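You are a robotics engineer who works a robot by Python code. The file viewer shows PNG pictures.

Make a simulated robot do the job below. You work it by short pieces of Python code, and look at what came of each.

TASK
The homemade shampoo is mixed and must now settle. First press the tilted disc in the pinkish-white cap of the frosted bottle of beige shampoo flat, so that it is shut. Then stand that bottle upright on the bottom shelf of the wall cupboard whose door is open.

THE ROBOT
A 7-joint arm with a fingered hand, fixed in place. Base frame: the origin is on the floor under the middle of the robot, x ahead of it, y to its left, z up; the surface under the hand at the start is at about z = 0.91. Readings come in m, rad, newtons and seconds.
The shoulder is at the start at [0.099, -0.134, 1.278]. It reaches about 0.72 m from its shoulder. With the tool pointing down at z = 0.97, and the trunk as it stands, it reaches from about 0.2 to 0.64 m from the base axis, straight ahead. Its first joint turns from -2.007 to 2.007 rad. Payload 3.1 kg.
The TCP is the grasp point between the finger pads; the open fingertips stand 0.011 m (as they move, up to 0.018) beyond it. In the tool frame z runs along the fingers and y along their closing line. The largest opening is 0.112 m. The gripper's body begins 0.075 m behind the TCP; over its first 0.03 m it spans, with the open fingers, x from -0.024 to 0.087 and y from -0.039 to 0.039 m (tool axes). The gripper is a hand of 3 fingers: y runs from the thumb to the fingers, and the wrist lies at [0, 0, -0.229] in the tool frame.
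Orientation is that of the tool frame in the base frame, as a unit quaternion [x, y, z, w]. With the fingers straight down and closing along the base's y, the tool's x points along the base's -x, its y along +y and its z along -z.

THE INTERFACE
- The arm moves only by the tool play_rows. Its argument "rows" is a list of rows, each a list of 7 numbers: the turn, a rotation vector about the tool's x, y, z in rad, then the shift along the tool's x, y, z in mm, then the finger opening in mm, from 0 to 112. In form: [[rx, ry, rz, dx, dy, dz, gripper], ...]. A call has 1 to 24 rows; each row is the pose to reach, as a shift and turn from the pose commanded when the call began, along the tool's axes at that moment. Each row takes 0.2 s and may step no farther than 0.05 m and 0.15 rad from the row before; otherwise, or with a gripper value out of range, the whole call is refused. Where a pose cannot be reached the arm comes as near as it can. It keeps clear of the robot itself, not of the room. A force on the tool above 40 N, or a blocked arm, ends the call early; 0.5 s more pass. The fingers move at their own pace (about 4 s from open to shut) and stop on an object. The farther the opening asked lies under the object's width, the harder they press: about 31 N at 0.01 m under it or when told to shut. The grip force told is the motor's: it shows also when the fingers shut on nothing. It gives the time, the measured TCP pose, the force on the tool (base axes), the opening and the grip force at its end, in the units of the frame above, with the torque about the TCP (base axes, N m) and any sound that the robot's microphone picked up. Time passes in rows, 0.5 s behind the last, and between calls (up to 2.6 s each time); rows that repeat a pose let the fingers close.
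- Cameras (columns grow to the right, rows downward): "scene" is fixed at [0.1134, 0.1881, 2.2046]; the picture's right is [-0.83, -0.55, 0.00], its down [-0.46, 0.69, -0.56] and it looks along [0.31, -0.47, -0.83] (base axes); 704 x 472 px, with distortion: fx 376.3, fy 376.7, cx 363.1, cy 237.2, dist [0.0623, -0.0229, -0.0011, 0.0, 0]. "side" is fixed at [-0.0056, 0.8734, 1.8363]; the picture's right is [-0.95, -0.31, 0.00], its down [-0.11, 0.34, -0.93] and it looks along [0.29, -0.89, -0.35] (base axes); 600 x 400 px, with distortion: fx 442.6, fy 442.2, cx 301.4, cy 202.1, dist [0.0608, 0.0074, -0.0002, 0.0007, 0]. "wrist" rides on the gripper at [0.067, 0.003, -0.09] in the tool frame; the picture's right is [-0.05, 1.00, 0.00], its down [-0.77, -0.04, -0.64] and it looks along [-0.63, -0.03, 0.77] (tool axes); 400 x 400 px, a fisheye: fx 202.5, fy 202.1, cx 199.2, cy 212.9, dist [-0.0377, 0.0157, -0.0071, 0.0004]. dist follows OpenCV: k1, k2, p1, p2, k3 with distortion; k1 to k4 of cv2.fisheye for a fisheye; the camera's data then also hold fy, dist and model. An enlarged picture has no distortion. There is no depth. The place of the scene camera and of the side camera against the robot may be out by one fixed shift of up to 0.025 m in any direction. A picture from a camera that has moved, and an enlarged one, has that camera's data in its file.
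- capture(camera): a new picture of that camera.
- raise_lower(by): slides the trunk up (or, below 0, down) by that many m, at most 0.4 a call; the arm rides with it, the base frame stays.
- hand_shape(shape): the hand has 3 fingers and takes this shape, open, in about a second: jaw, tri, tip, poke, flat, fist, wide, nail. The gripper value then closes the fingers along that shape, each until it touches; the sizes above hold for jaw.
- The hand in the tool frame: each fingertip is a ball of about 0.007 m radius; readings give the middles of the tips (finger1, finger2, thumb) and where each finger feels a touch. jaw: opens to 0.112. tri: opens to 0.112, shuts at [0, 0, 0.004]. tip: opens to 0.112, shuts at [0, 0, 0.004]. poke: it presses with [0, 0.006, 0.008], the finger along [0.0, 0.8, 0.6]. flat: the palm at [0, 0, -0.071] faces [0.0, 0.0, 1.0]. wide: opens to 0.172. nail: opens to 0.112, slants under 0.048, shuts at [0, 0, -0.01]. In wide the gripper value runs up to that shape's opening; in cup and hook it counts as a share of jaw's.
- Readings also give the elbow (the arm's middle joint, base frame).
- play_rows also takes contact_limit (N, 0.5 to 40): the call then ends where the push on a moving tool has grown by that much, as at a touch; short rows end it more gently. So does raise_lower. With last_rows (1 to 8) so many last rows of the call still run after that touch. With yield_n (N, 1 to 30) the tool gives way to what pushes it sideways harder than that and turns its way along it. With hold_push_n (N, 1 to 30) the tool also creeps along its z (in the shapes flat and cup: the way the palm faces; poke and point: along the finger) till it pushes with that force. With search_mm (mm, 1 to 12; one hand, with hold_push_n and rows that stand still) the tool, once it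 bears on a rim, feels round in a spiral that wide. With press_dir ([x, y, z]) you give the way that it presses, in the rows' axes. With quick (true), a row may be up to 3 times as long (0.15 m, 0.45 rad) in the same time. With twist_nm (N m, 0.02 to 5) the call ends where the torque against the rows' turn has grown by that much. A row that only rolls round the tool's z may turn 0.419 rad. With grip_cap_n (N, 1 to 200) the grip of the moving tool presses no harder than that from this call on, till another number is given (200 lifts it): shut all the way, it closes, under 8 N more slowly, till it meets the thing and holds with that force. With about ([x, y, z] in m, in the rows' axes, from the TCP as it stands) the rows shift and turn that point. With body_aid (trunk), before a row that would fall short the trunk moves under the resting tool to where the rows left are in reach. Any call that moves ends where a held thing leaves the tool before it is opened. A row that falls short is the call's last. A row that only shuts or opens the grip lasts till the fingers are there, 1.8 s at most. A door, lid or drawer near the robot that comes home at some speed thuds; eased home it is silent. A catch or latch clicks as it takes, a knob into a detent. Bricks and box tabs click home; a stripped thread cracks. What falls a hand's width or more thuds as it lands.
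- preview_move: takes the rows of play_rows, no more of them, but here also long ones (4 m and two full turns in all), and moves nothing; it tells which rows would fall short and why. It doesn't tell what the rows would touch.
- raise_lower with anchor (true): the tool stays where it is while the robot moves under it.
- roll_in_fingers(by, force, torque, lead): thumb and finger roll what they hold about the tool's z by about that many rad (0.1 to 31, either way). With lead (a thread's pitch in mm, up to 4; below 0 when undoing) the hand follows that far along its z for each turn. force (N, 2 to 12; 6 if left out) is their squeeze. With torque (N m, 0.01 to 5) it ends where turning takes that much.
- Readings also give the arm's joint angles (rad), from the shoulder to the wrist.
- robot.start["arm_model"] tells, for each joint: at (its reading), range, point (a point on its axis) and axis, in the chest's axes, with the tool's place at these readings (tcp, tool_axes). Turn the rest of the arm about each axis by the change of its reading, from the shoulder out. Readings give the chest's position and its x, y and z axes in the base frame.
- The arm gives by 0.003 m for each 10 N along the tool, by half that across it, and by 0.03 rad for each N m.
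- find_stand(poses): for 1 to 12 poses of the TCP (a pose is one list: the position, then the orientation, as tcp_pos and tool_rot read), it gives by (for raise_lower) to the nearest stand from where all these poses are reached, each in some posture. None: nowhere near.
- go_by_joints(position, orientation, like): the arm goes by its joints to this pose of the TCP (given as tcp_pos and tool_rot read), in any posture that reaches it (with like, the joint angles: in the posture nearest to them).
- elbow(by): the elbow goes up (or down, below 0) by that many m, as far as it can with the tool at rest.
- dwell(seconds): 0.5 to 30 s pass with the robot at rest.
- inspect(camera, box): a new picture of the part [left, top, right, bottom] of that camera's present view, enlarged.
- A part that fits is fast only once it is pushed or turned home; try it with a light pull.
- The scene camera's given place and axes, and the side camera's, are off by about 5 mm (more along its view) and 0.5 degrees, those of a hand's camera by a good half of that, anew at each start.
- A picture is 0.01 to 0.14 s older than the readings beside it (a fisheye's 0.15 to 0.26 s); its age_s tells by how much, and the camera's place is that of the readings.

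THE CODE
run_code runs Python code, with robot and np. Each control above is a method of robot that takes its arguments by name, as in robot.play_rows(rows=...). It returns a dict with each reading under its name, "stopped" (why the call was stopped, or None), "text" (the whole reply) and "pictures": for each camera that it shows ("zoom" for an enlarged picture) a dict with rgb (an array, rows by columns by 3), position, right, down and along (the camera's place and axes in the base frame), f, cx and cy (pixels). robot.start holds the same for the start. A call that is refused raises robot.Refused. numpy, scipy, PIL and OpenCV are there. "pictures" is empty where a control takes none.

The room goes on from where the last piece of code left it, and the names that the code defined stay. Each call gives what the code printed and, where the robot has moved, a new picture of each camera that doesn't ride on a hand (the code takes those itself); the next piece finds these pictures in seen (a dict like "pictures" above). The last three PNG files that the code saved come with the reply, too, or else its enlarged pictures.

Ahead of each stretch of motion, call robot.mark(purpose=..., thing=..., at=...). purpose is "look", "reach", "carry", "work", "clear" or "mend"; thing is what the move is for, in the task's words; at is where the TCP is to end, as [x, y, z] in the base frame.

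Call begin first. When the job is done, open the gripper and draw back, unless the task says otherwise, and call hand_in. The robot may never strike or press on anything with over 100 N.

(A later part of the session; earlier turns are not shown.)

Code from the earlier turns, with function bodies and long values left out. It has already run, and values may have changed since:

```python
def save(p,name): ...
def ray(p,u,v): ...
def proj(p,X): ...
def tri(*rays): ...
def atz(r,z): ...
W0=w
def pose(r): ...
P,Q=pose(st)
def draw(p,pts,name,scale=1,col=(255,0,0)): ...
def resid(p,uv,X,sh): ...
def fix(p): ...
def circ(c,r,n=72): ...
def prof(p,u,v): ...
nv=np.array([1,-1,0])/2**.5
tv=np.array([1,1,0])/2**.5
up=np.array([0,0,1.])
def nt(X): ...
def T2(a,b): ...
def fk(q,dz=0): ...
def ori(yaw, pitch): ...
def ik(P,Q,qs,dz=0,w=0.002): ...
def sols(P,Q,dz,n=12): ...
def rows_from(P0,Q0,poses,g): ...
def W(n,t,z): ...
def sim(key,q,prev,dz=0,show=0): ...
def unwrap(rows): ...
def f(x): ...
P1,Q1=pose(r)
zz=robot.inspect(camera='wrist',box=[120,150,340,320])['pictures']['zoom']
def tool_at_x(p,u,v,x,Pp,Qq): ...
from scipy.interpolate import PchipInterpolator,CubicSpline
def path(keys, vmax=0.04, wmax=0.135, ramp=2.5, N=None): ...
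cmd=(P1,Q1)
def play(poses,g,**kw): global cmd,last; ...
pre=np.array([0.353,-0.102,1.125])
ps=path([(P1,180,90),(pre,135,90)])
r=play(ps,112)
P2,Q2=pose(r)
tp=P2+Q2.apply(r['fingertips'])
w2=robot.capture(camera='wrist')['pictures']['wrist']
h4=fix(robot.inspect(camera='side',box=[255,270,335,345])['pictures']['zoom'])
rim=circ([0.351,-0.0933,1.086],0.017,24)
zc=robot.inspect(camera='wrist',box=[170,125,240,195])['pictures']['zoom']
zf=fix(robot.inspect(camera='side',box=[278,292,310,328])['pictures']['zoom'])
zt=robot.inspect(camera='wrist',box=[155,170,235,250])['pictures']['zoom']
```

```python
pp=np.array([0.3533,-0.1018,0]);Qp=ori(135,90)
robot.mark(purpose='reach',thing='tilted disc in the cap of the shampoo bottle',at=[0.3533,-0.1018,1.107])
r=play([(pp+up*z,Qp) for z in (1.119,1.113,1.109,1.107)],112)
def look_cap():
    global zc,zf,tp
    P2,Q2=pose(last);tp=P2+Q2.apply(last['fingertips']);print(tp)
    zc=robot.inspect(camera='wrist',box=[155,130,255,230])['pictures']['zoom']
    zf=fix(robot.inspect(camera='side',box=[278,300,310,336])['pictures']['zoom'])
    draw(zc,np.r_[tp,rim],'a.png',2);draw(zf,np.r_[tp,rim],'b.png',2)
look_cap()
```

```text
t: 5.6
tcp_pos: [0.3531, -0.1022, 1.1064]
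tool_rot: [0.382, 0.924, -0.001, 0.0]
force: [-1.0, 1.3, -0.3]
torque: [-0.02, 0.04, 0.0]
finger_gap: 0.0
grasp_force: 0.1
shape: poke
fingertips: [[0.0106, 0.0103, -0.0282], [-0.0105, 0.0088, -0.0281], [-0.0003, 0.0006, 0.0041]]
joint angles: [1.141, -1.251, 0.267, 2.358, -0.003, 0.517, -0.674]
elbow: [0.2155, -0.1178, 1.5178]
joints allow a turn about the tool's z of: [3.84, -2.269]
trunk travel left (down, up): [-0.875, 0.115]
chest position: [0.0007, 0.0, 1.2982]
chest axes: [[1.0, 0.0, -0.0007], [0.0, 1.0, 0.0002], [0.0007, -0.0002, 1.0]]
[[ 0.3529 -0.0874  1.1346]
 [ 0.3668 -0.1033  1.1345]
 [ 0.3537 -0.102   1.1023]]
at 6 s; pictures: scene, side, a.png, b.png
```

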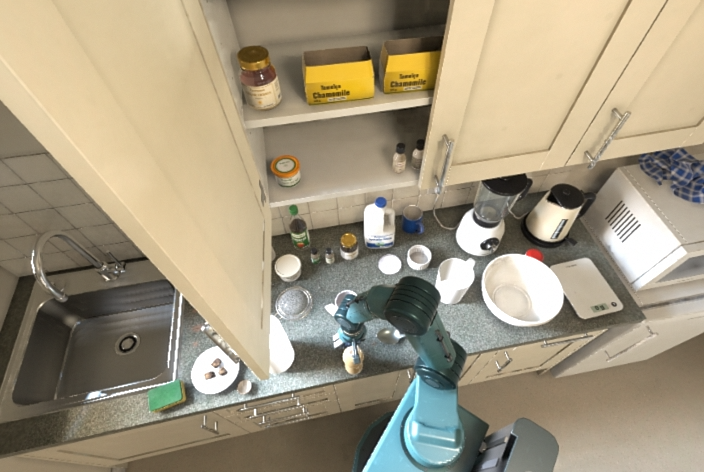

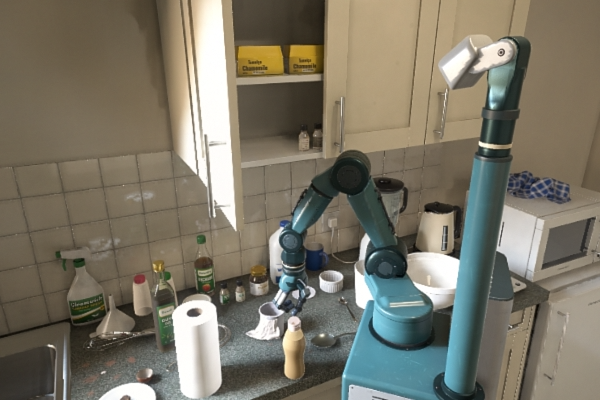

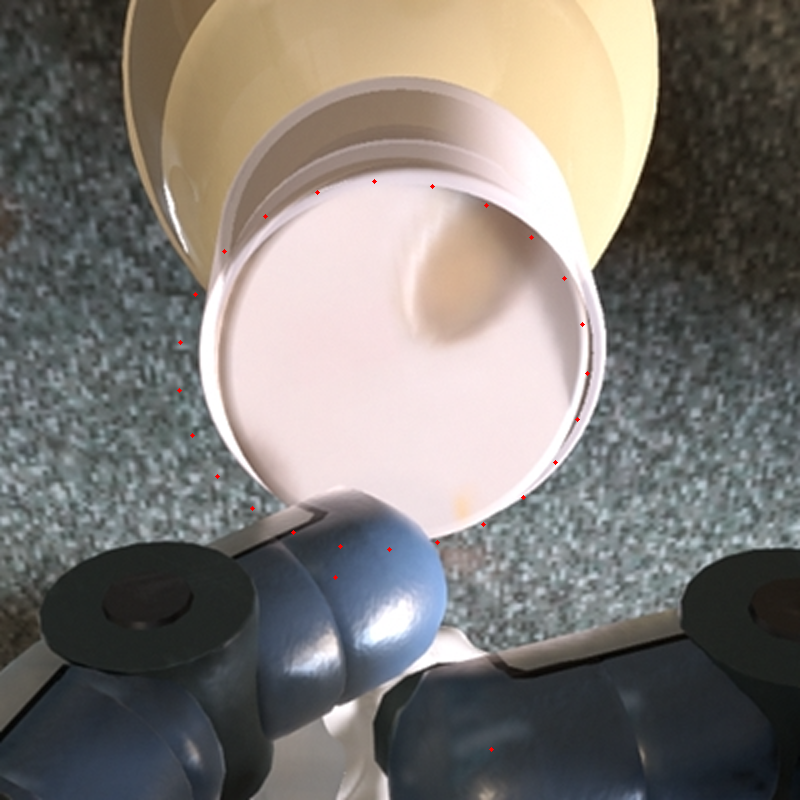

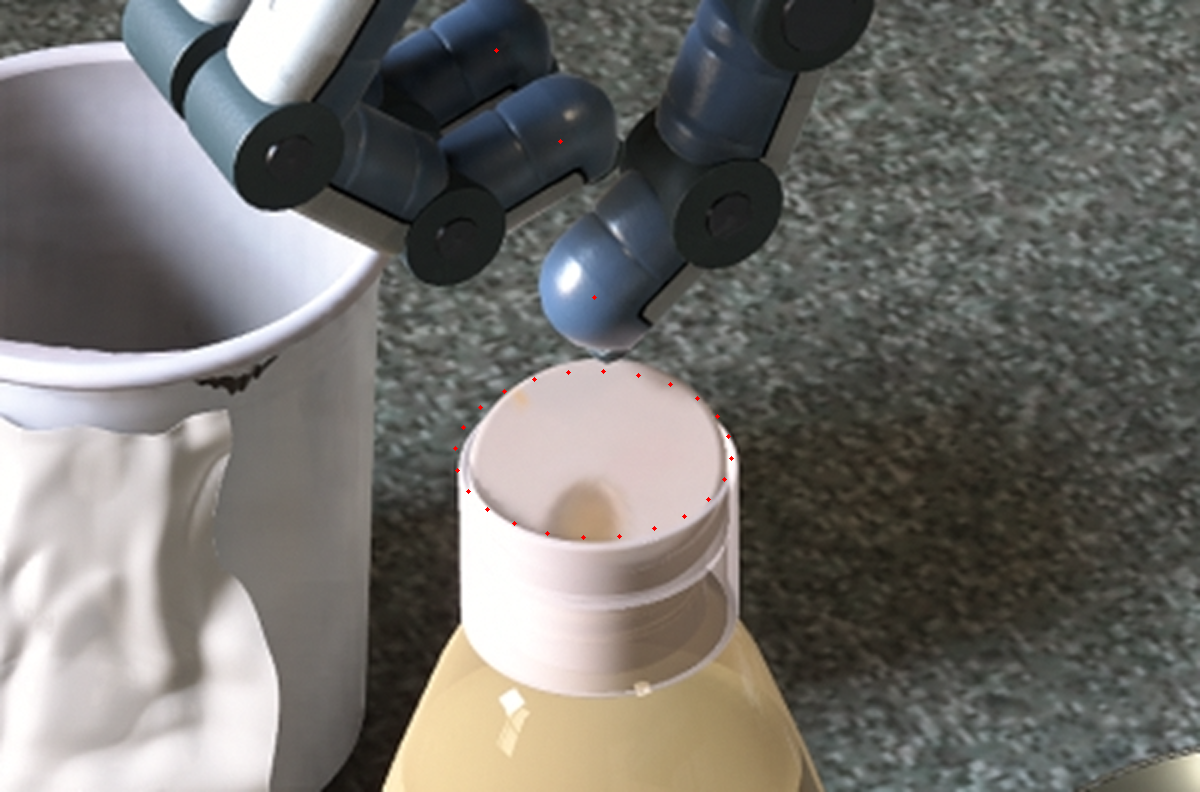

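```python
pp=np.array([0.3529,-0.1015,0])
robot.mark(purpose='work',thing='tilted disc in the cap of the shampoo bottle',at=[0.353,-0.1015,1.094])
r=play([(pp+up*z,Qp) for z in np.arange(1.105,1.0885,-0.0015)],112,contact_limit=10)
look_cap()
```

```text
t: 8.4
tcp_pos: [0.353, -0.1006, 1.0969]
tool_rot: [0.382, 0.924, -0.001, 0.001]
force: [0.1, 0.6, 4.9]
torque: [-0.03, 0.02, 0.01]
finger_gap: 0.0
grasp_force: 0.0
shape: poke
fingertips: [[0.0106, 0.0103, -0.0282], [-0.0105, 0.0088, -0.0281], [-0.0003, 0.0006, 0.0041]]
touch: [-, -, [0.0008, 0.002, 0.0122]]
joint angles: [1.138, -1.25, 0.304, 2.365, -0.003, 0.471, -0.67]
elbow: [0.2212, -0.1152, 1.5129]
joints allow a turn about the tool's z of: [3.665, -2.269]
trunk travel left (down, up): [-0.875, 0.115]
chest position: [0.0002, 0.0003, 1.2982]
chest axes: [[1.0, 0.0001, -0.0003], [-0.0001, 1.0, -0.0001], [0.0003, 0.0001, 1.0]]
heard: click
stopped in row 11: the force on the tool changed by as much as was asked; the commanded pose now lies on the row's line, as far along as the tool got
[[ 0.3527 -0.0857  1.1251]
 [ 0.3666 -0.1017  1.125 ]
 [ 0.3536 -0.1004  1.0928]]
at 8 s; pictures: scene, side, a.png, b.png
```

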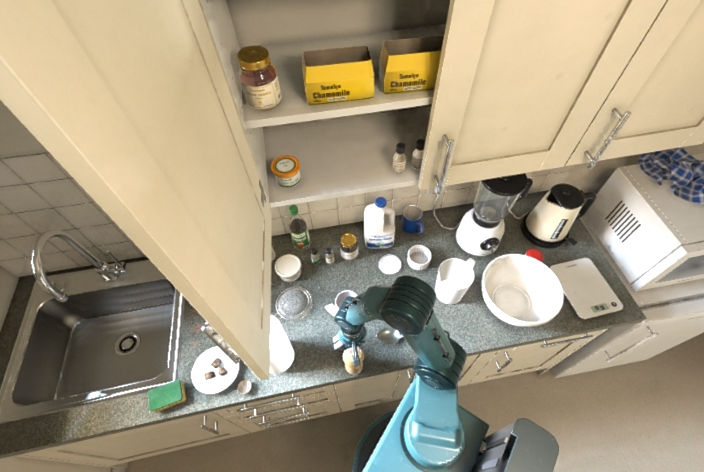

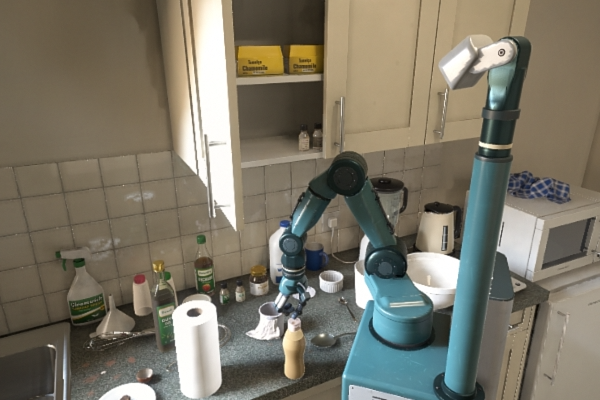

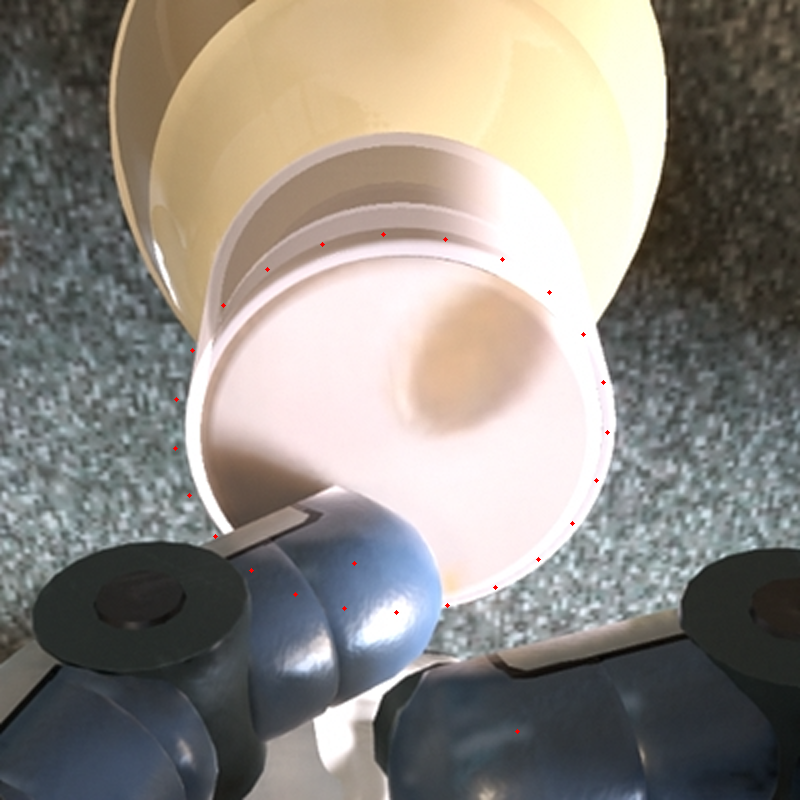

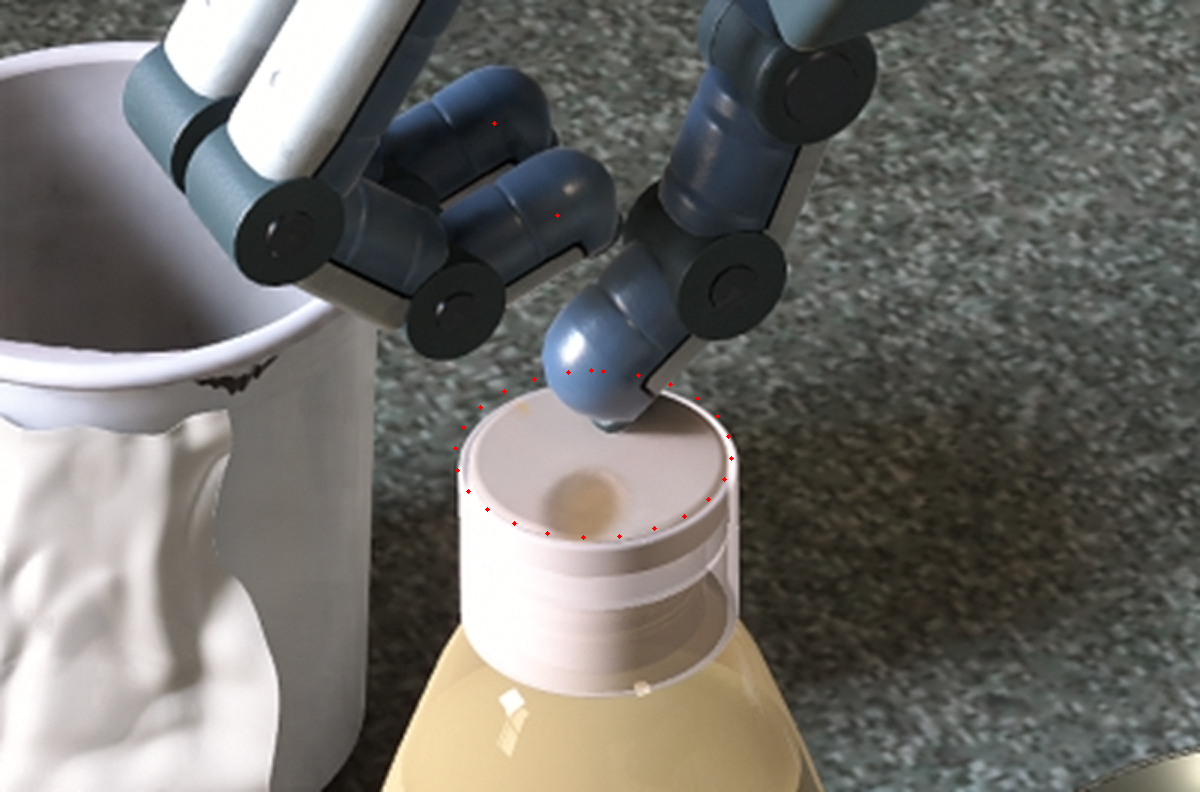

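```python
cmd=(pp+up*1.096,Qp)
lift=np.array([0.345,-0.110,1.127])
robot.mark(purpose='clear',thing='cap of the shampoo bottle',at=lift.tolist())
r=play([(pp+up*1.106,Qp),(np.array([0.350,-0.1045,1.119]),ori(133,89)),(lift,ori(129,86))],112)
BC=np.array([0.3507,-0.0933,0])
robot.mark(purpose='reach',thing='frosted bottle of beige shampoo',at=(BC+0.003*tv+up*0.99).tolist())
r=robot.hand_shape(shape='jaw');last=r;print(r['text'])
look_cap()
bz=np.array([.91,.915,.937,.956,.975,.994,1.012,1.033,1.049,1.06,1.085]);br=np.array([.027,.029,.027,.0255,.0273,.0305,.0325,.0285,.022,.0172,.0172])
bot=np.concatenate([circ(BC+up*z,np.interp(z,bz,br),36) for z in np.linspace(.91,1.085,36)])
hp=[]
for x,sg in ((.01,1),(-.01,1),(0,-1)):
    for a in np.linspace(0,1,12): hp.append([x,sg*(0.028+0.035*a),-0.08+0.084*a])
hp+= [[x,y,-0.078] for x in(-.02,0,.02,.05,.08) for y in (-.02,0,.02)]
hp=np.array(hp)
from scipy.spatial import cKDTree
kd=cKDTree(bot)
pg=BC-0.055*tv+up*0.995
ks=[(lift,129,86),(BC-0.055*tv+up*1.115,88,52),(BC-0.07*tv+up*1.04,55,18),(pg,45,5)]
ps=path(ks)
print(len(ps),[round(kd.query(p+q.apply(hp))[0].min()-0.008,3) for p,q in ps])
print(robot.preview_move(rows=rows_from(*cmd,ps,112))['text'])
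sim(ks[1:],np.array(r['joint angles']),ks[0]);
```

```text
t: 9.4
tcp_pos: [0.3451, -0.1094, 1.1268]
tool_rot: [0.43, 0.902, 0.016, -0.033]
force: [-0.1, 0.4, -0.6]
torque: [-0.01, -0.02, -0.01]
finger_gap: 0.0
grasp_force: 0.1
shape: poke
fingertips: [[0.0106, 0.0103, -0.0282], [-0.0105, 0.0088, -0.0281], [-0.0003, 0.0006, 0.0041]]
joint angles: [1.166, -1.194, 0.209, 2.321, 0.098, 0.656, -0.731]
elbow: [0.1987, -0.1277, 1.5228]
joints allow a turn about the tool's z of: [3.84, -2.269]
trunk travel left (down, up): [-0.875, 0.115]
chest position: [0.0005, -0.0004, 1.2982]
chest axes: [[1.0, 0.0, -0.0006], [0.0, 1.0, 0.0005], [0.0006, -0.0005, 1.0]]
t: 10.3
tcp_pos: [0.3452, -0.109, 1.1267]
tool_rot: [0.43, 0.902, 0.016, -0.033]
force: [0.4, 0.9, -0.1]
torque: [0.01, -0.02, -0.03]
finger_gap: 0.1103
grasp_force: 0.0
shape: jaw
fingertips: [[0.0106, 0.0592, 0.0048], [-0.0103, 0.0589, 0.0054], [-0.0002, -0.0617, 0.0041]]
joint angles: [1.166, -1.194, 0.209, 2.321, 0.096, 0.656, -0.731]
elbow: [0.1987, -0.1277, 1.5228]
trunk travel left (down, up): [-0.875, 0.115]
chest position: [0.0006, -0.0001, 1.2982]
chest axes: [[1.0, 0.0, -0.0006], [0.0, 1.0, 0.0002], [0.0006, -0.0002, 1.0]]
[[ 0.3843 -0.0632  1.1227]
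 [ 0.3972 -0.0796  1.1206]
 [ 0.2972 -0.1478  1.1226]]
18 [np.float64(0.04), np.float64(0.038), np.float64(0.035), np.float64(0.033), np.float64(0.031), np.float64(0.03), np.float64(0.03), np.float64(0.031), np.float64(0.032), np.float64(0.032), np.float64(0.034), np.float64(0.038), np.float64(0.045), np.float64(0.046), np.float64(0.046), np.float64(0.044), np.float64(0.041), np.float64(0.041)]
every row is in reach
fingertips at the last pose, as now bent (base frame): [[0.358, -0.169, 1.004], [0.356, -0.17, 0.984], [0.271, -0.085, 0.994]]
[ 0.3118 -0.1322  1.115 ] [ 1.4402 -0.9072  0.5039  2.2217  0.744   0.9256 -1.1096] 0.0 elbow [ 0.2913 -0.0066  1.4894] wrist [0.4099 0.024  1.2952]
[ 0.3012 -0.1428  1.04  ] [ 1.6811 -0.7355  1.2577  2.0709  1.2995  1.2009 -1.7593] 0.0 elbow [ 0.3608 -0.1037  1.3401] wrist [ 0.3517 -0.1022  1.1107]
[ 0.3118 -0.1322  0.995 ] [ 1.6606 -0.6783  1.6813  1.8026  1.4141  1.4228 -1.9092] 0.0 elbow [ 0.3576 -0.1096  1.2401] wrist [ 0.3139 -0.1008  1.015 ]
at 10 s; pictures: scene, side, a.png, b.png
```

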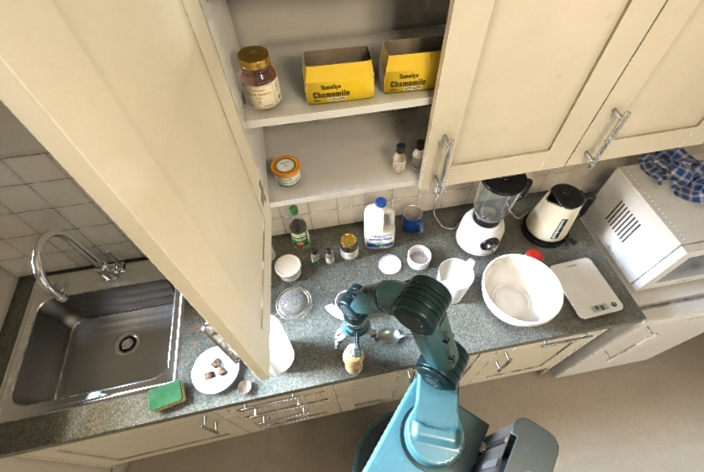

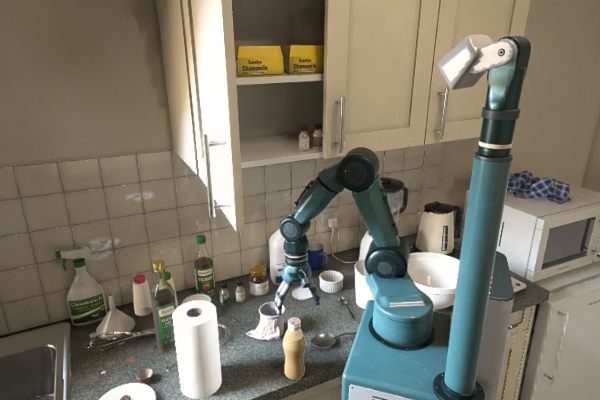

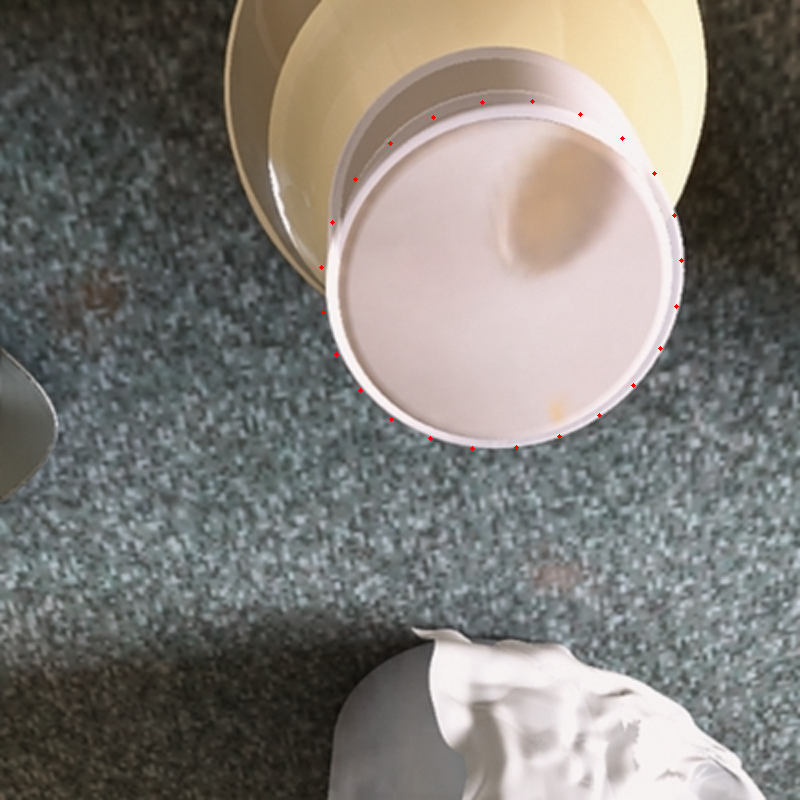

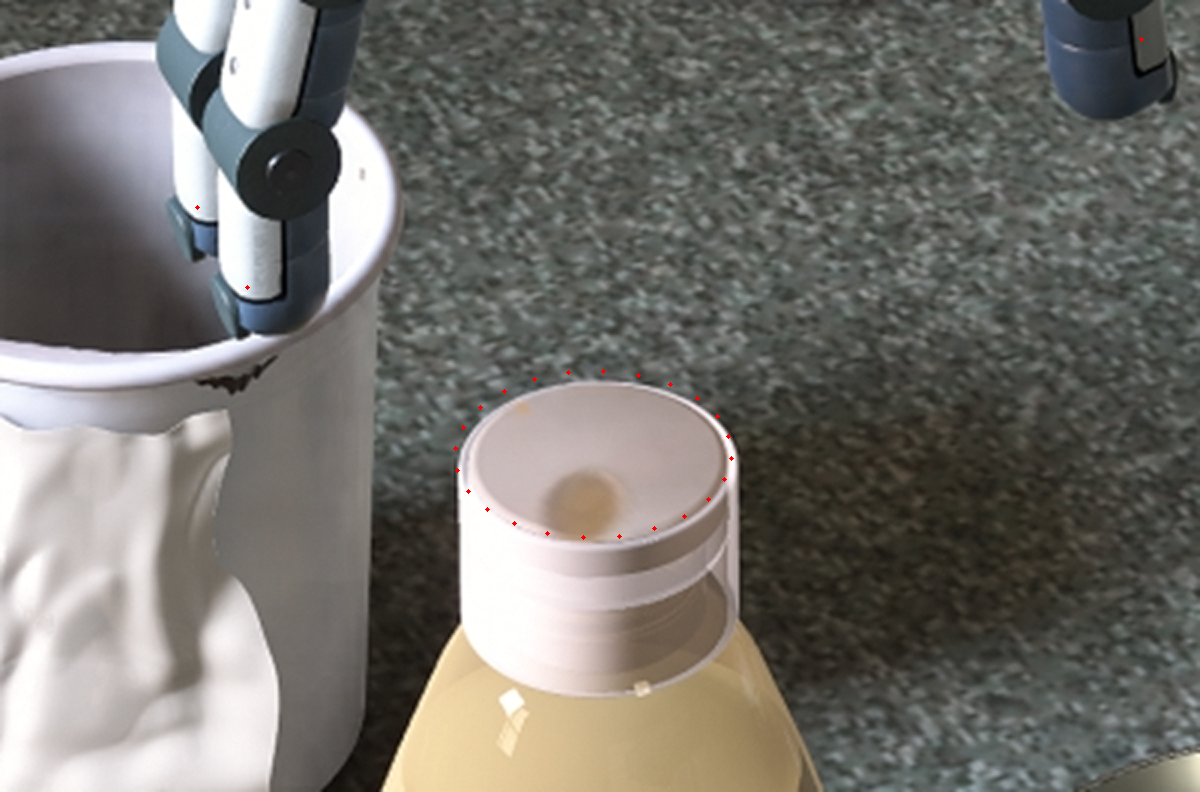

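```python
G=BC+0.002*tv+up*0.99
ks=[(lift,129,86),(BC-0.048*tv+up*1.117,88,52),(BC-0.048*tv+up*1.04,55,18),(BC-0.028*tv+up*0.999,46,7),(G,45,5)]
ps=path(ks)
cl=[round(float(kd.query(p+q.apply(hp))[0].min()-0.008),3) for p,q in ps];print(len(ps),cl)
pv=robot.preview_move(rows=rows_from(*cmd,ps,112))['text'];print(pv)
if min(cl)>0.015 and len(ps)<=24 and pv.startswith('every'):
    g=[112]*(len(ps)-3)+[106,100,94]
    r=play(ps,g)
    w3=robot.capture(camera='wrist')['pictures']['wrist']
    a=fix(robot.inspect(camera='scene',box=[320,325,410,390])['pictures']['zoom'])
    b=fix(robot.inspect(camera='side',box=[255,300,365,390])['pictures']['zoom'])
    draw(w3,None,'a.png',2);draw(a,None,'b.png',1);draw(b,None,'c.png',2)
```

```text
18 [0.04, 0.039, 0.035, 0.033, 0.031, 0.031, 0.031, 0.032, 0.033, 0.031, 0.03, 0.033, 0.035, 0.034, 0.033, 0.028, 0.021, 0.016]
every row is in reach
fingertips at the last pose, as now bent (base frame): [[0.398, -0.129, 0.999], [0.396, -0.129, 0.979], [0.311, -0.045, 0.989]]
t: 14.4
tcp_pos: [0.3519, -0.0921, 0.9899]
tool_rot: [0.682, 0.283, 0.623, -0.26]
force: [0.0, 0.4, -0.3]
torque: [-0.02, 0.0, -0.01]
finger_gap: 0.094
grasp_force: 0.1
shape: jaw
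fingertips: [[0.01, 0.0509, 0.0053], [-0.0102, 0.0535, 0.0051], [-0.0002, -0.0519, 0.0036]]
joint angles: [1.522, -0.785, 1.709, 1.847, 1.648, 1.504, -1.984]
elbow: [0.2375, -0.2913, 1.2349]
joints allow a turn about the tool's z of: [5.061, -1.222]
trunk travel left (down, up): [-0.875, 0.115]
chest position: [-0.0001, -0.0012, 1.2984]
chest axes: [[1.0, -0.0001, -0.0003], [0.0001, 1.0, 0.001], [0.0003, -0.001, 1.0]]
at 14 s; pictures: scene, side, a.png, b.png, c.png
```

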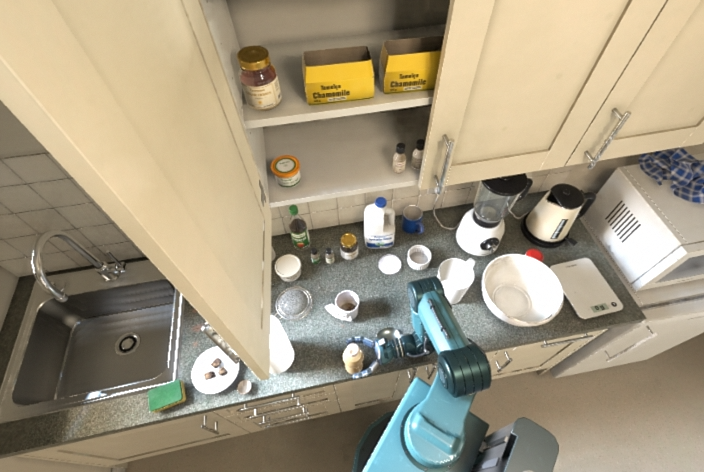

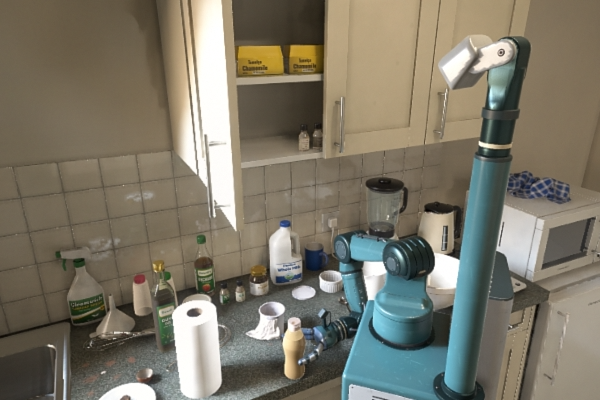

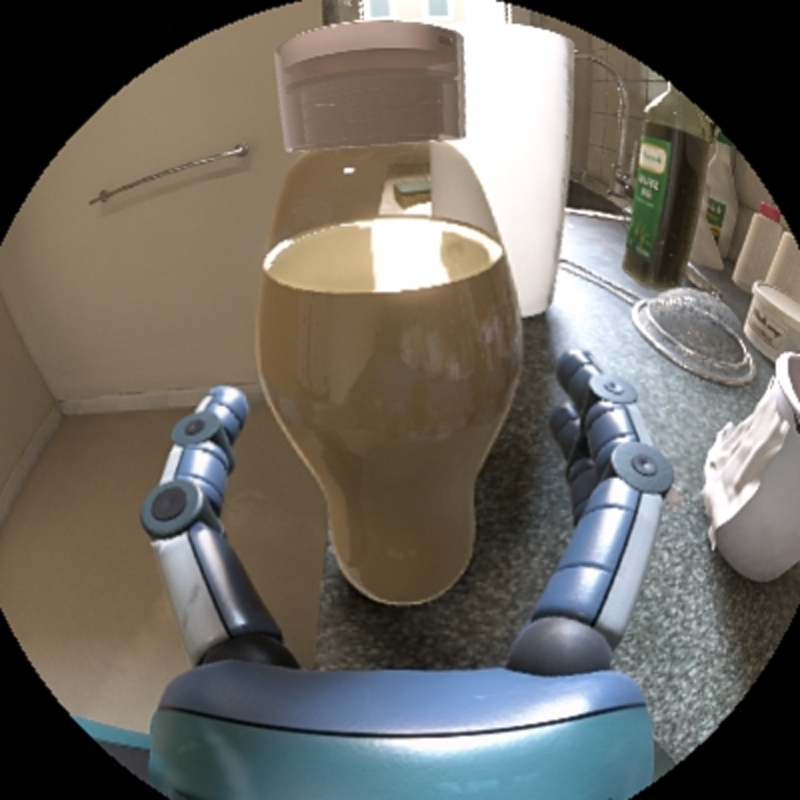

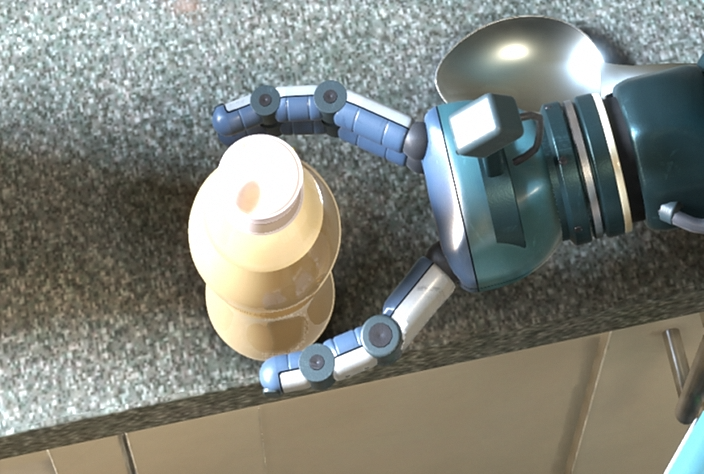

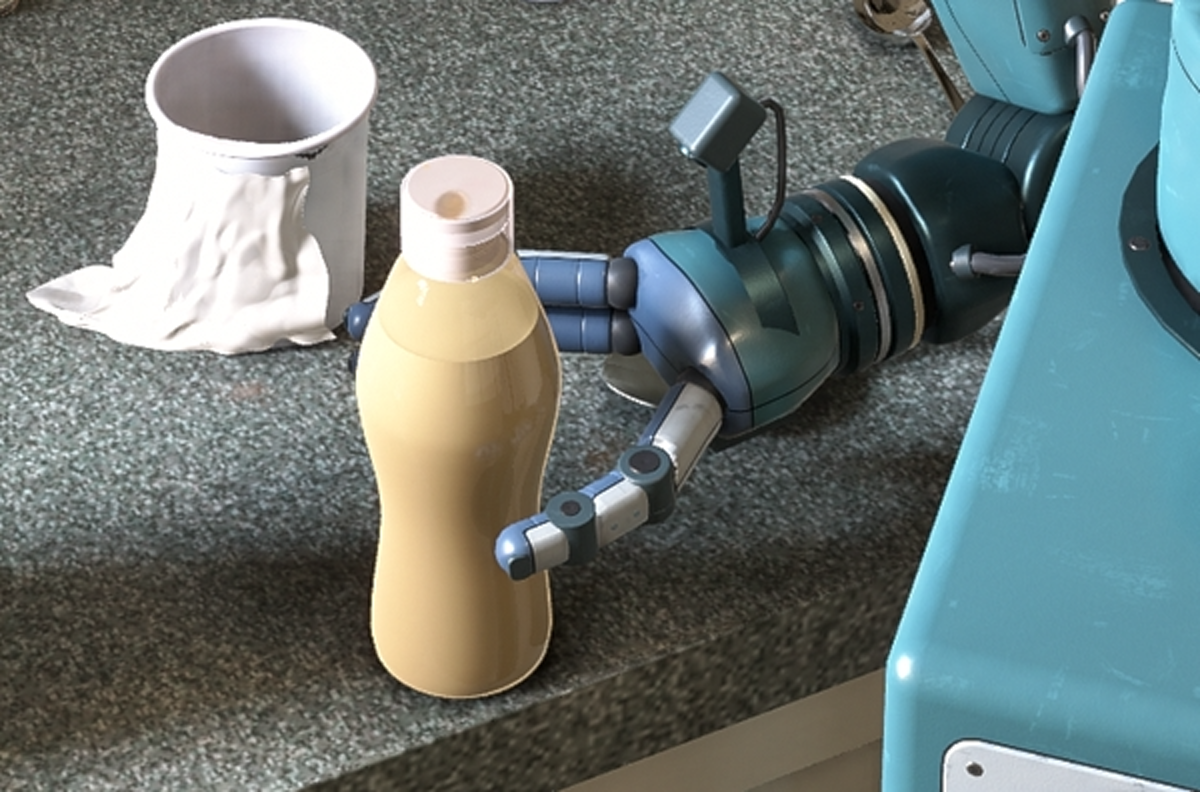

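```python
Qg=ori(45,5)
r=play([(G,Qg)],40,grip_cap_n=24)
w4=robot.capture(camera='wrist')['pictures']['wrist']
a=fix(robot.inspect(camera='scene',box=[320,325,410,390])['pictures']['zoom'])
S3=fix(robot.inspect(camera='side',box=[190,60,370,180])['pictures']['zoom'])
edge=np.array([W(0.591,t_,z_) for t_ in np.linspace(-0.05,0.33,20) for z_ in (1.467,1.449,1.686)])
draw(w4,None,'a.png',2);draw(a,None,'b.png',1);draw(S3,np.r_[edge,circ(W(.665,.14,1.467),.029,24)],'c.png',2)
```

```text
t: 15.9
tcp_pos: [0.3518, -0.092, 0.9897]
tool_rot: [0.682, 0.283, 0.622, -0.259]
force: [0.3, -0.1, -0.3]
mean force: [0.07, -0.06, 0.06]
torque: [-0.05, 0.0, 0.03]
finger_gap: 0.0488
grasp_force: 23.3
shape: jaw
fingertips: [[0.0097, 0.0295, 0.0049], [-0.0105, 0.0266, 0.0042], [-0.0005, -0.0349, 0.0028]]
touch: [[0.0097, 0.0247, 0.0029], [-0.0086, 0.0234, 0.0025], [0.0017, -0.0309, 0.0014]]
joint angles: [1.522, -0.785, 1.707, 1.848, 1.649, 1.503, -1.984]
elbow: [0.2375, -0.2913, 1.2349]
joints allow a turn about the tool's z of: [5.061, -1.222]
trunk travel left (down, up): [-0.875, 0.115]
chest position: [0.0, -0.0012, 1.2983]
chest axes: [[1.0, 0.0, -0.0004], [0.0, 1.0, 0.001], [0.0004, -0.001, 1.0]]
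at 16 s; pictures: scene, side, a.png, b.png, c.png
```

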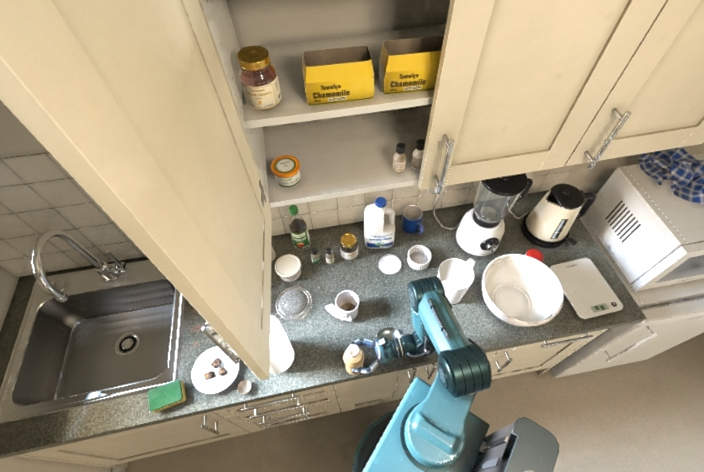

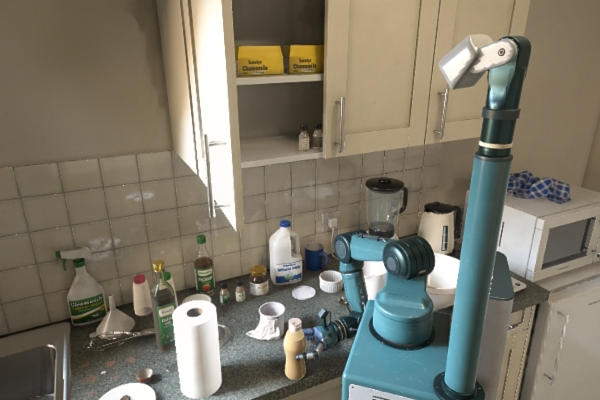

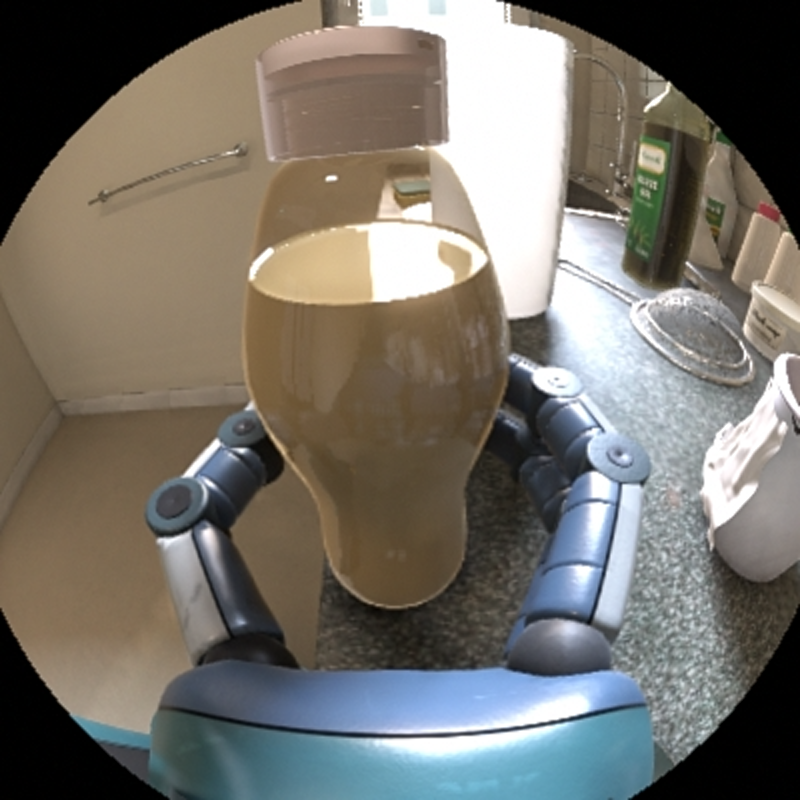

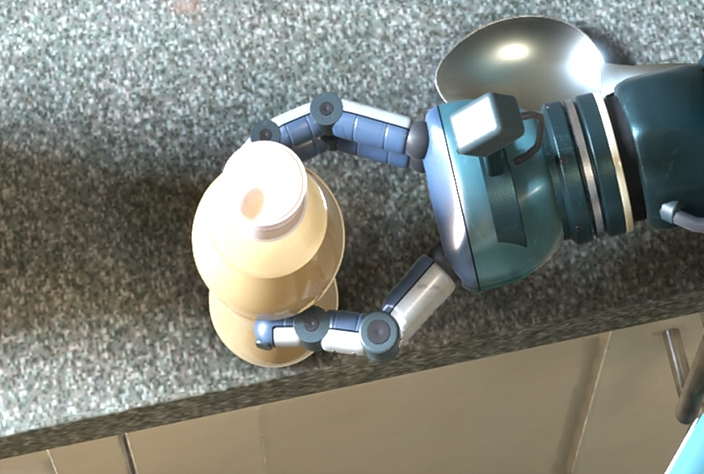

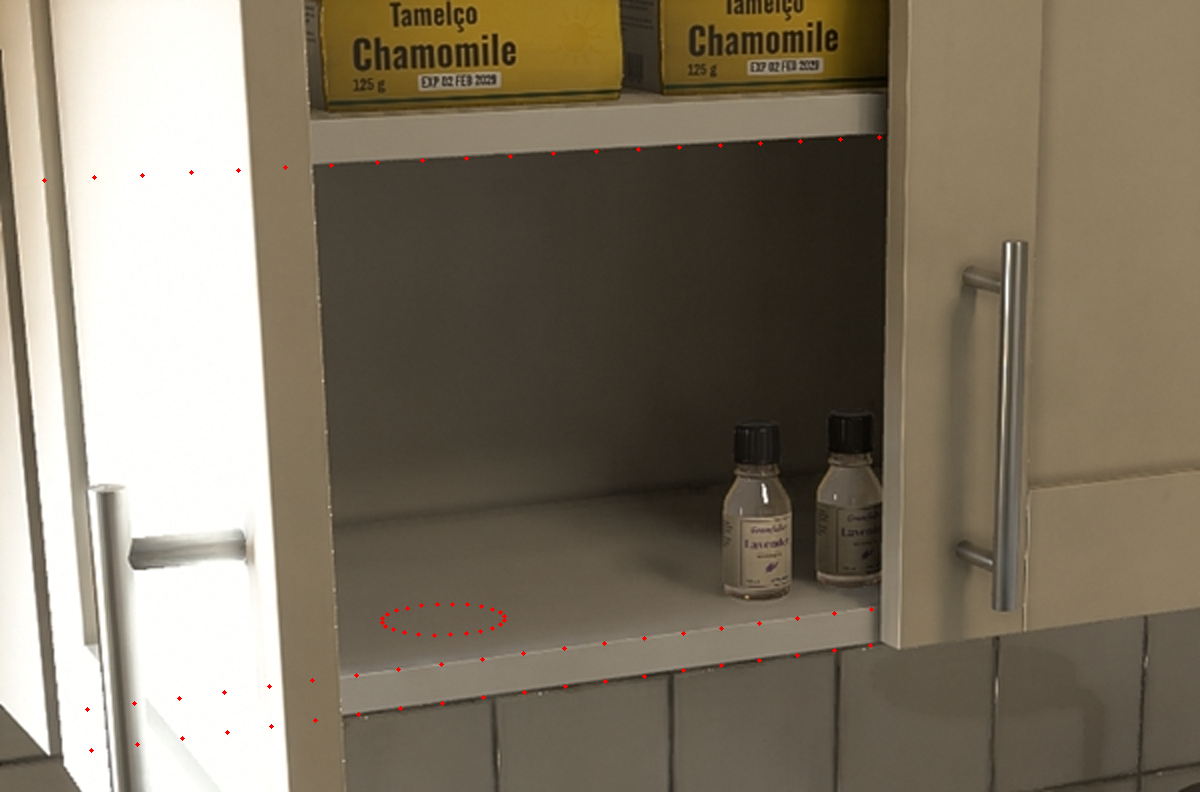

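```python
PL=W(.67,.14,1.547)
robot.mark(purpose='carry',thing='frosted bottle of beige shampoo',at=PL.tolist())
front=W(.52,.16,1.567)
ks=[(G,45,5),(G+0.008*nv+up*0.05,45,5),(W(.42,.18,1.22),31,5),(W(.49,.17,1.40),16,5),(front,0,5)]
ps=path(ks,vmax=0.036,ramp=4)
ext=ps+[(W(.67,.14,1.567),ori(-15,5)),(PL,ori(-15,5))]
pv=robot.preview_move(rows=rows_from(*cmd,ext,40))['text'];print(len(ps),pv)
if pv.startswith('every'):
    r=play(ps,40)
    def look_shelf(pts=None):
        global w5,a,b
        w5=robot.capture(camera='wrist')['pictures']['wrist']
        a=fix(robot.inspect(camera='scene',box=[250,100,470,270])['pictures']['zoom'])
        b=fix(robot.inspect(camera='side',box=[200,65,380,185])['pictures']['zoom'])
        draw(w5,pts,'a.png',2);draw(a,pts,'b.png',2);draw(b,pts,'c.png',2)
    look_shelf(edge)
```

```text
21 every row is in reach
fingertips at the last pose, as now bent (base frame): [[0.57, -0.403, 1.556], [0.569, -0.4, 1.536], [0.585, -0.34, 1.546]]
t: 21.3
tcp_pos: [0.4796, -0.2535, 1.5659]
tool_rot: [0.736, 0.001, 0.677, -0.002]
force: [-0.2, 0.0, -3.7]
torque: [0.0, -0.02, -0.03]
finger_gap: 0.0484
grasp_force: 24.1
shape: jaw
fingertips: [[0.0097, 0.0295, 0.0049], [-0.0105, 0.0266, 0.0042], [-0.0005, -0.0349, 0.0028]]
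touch: [[0.0107, 0.0249, 0.0015], [-0.0085, 0.0236, 0.0028], [0.001, -0.0299, 0.0023]]
joint angles: [1.492, -0.93, -0.187, 1.688, 1.309, 0.585, 0.258]
elbow: [0.0631, -0.1343, 1.5392]
joints allow a turn about the tool's z of: [2.793, -3.316]
trunk travel left (down, up): [-0.875, 0.115]
chest position: [-0.0003, -0.0009, 1.2983]
chest axes: [[1.0, 0.0, -0.0002], [0.0, 1.0, 0.0008], [0.0002, -0.0008, 1.0]]
at 21 s; pictures: scene, side, a.png, b.png, c.png
```

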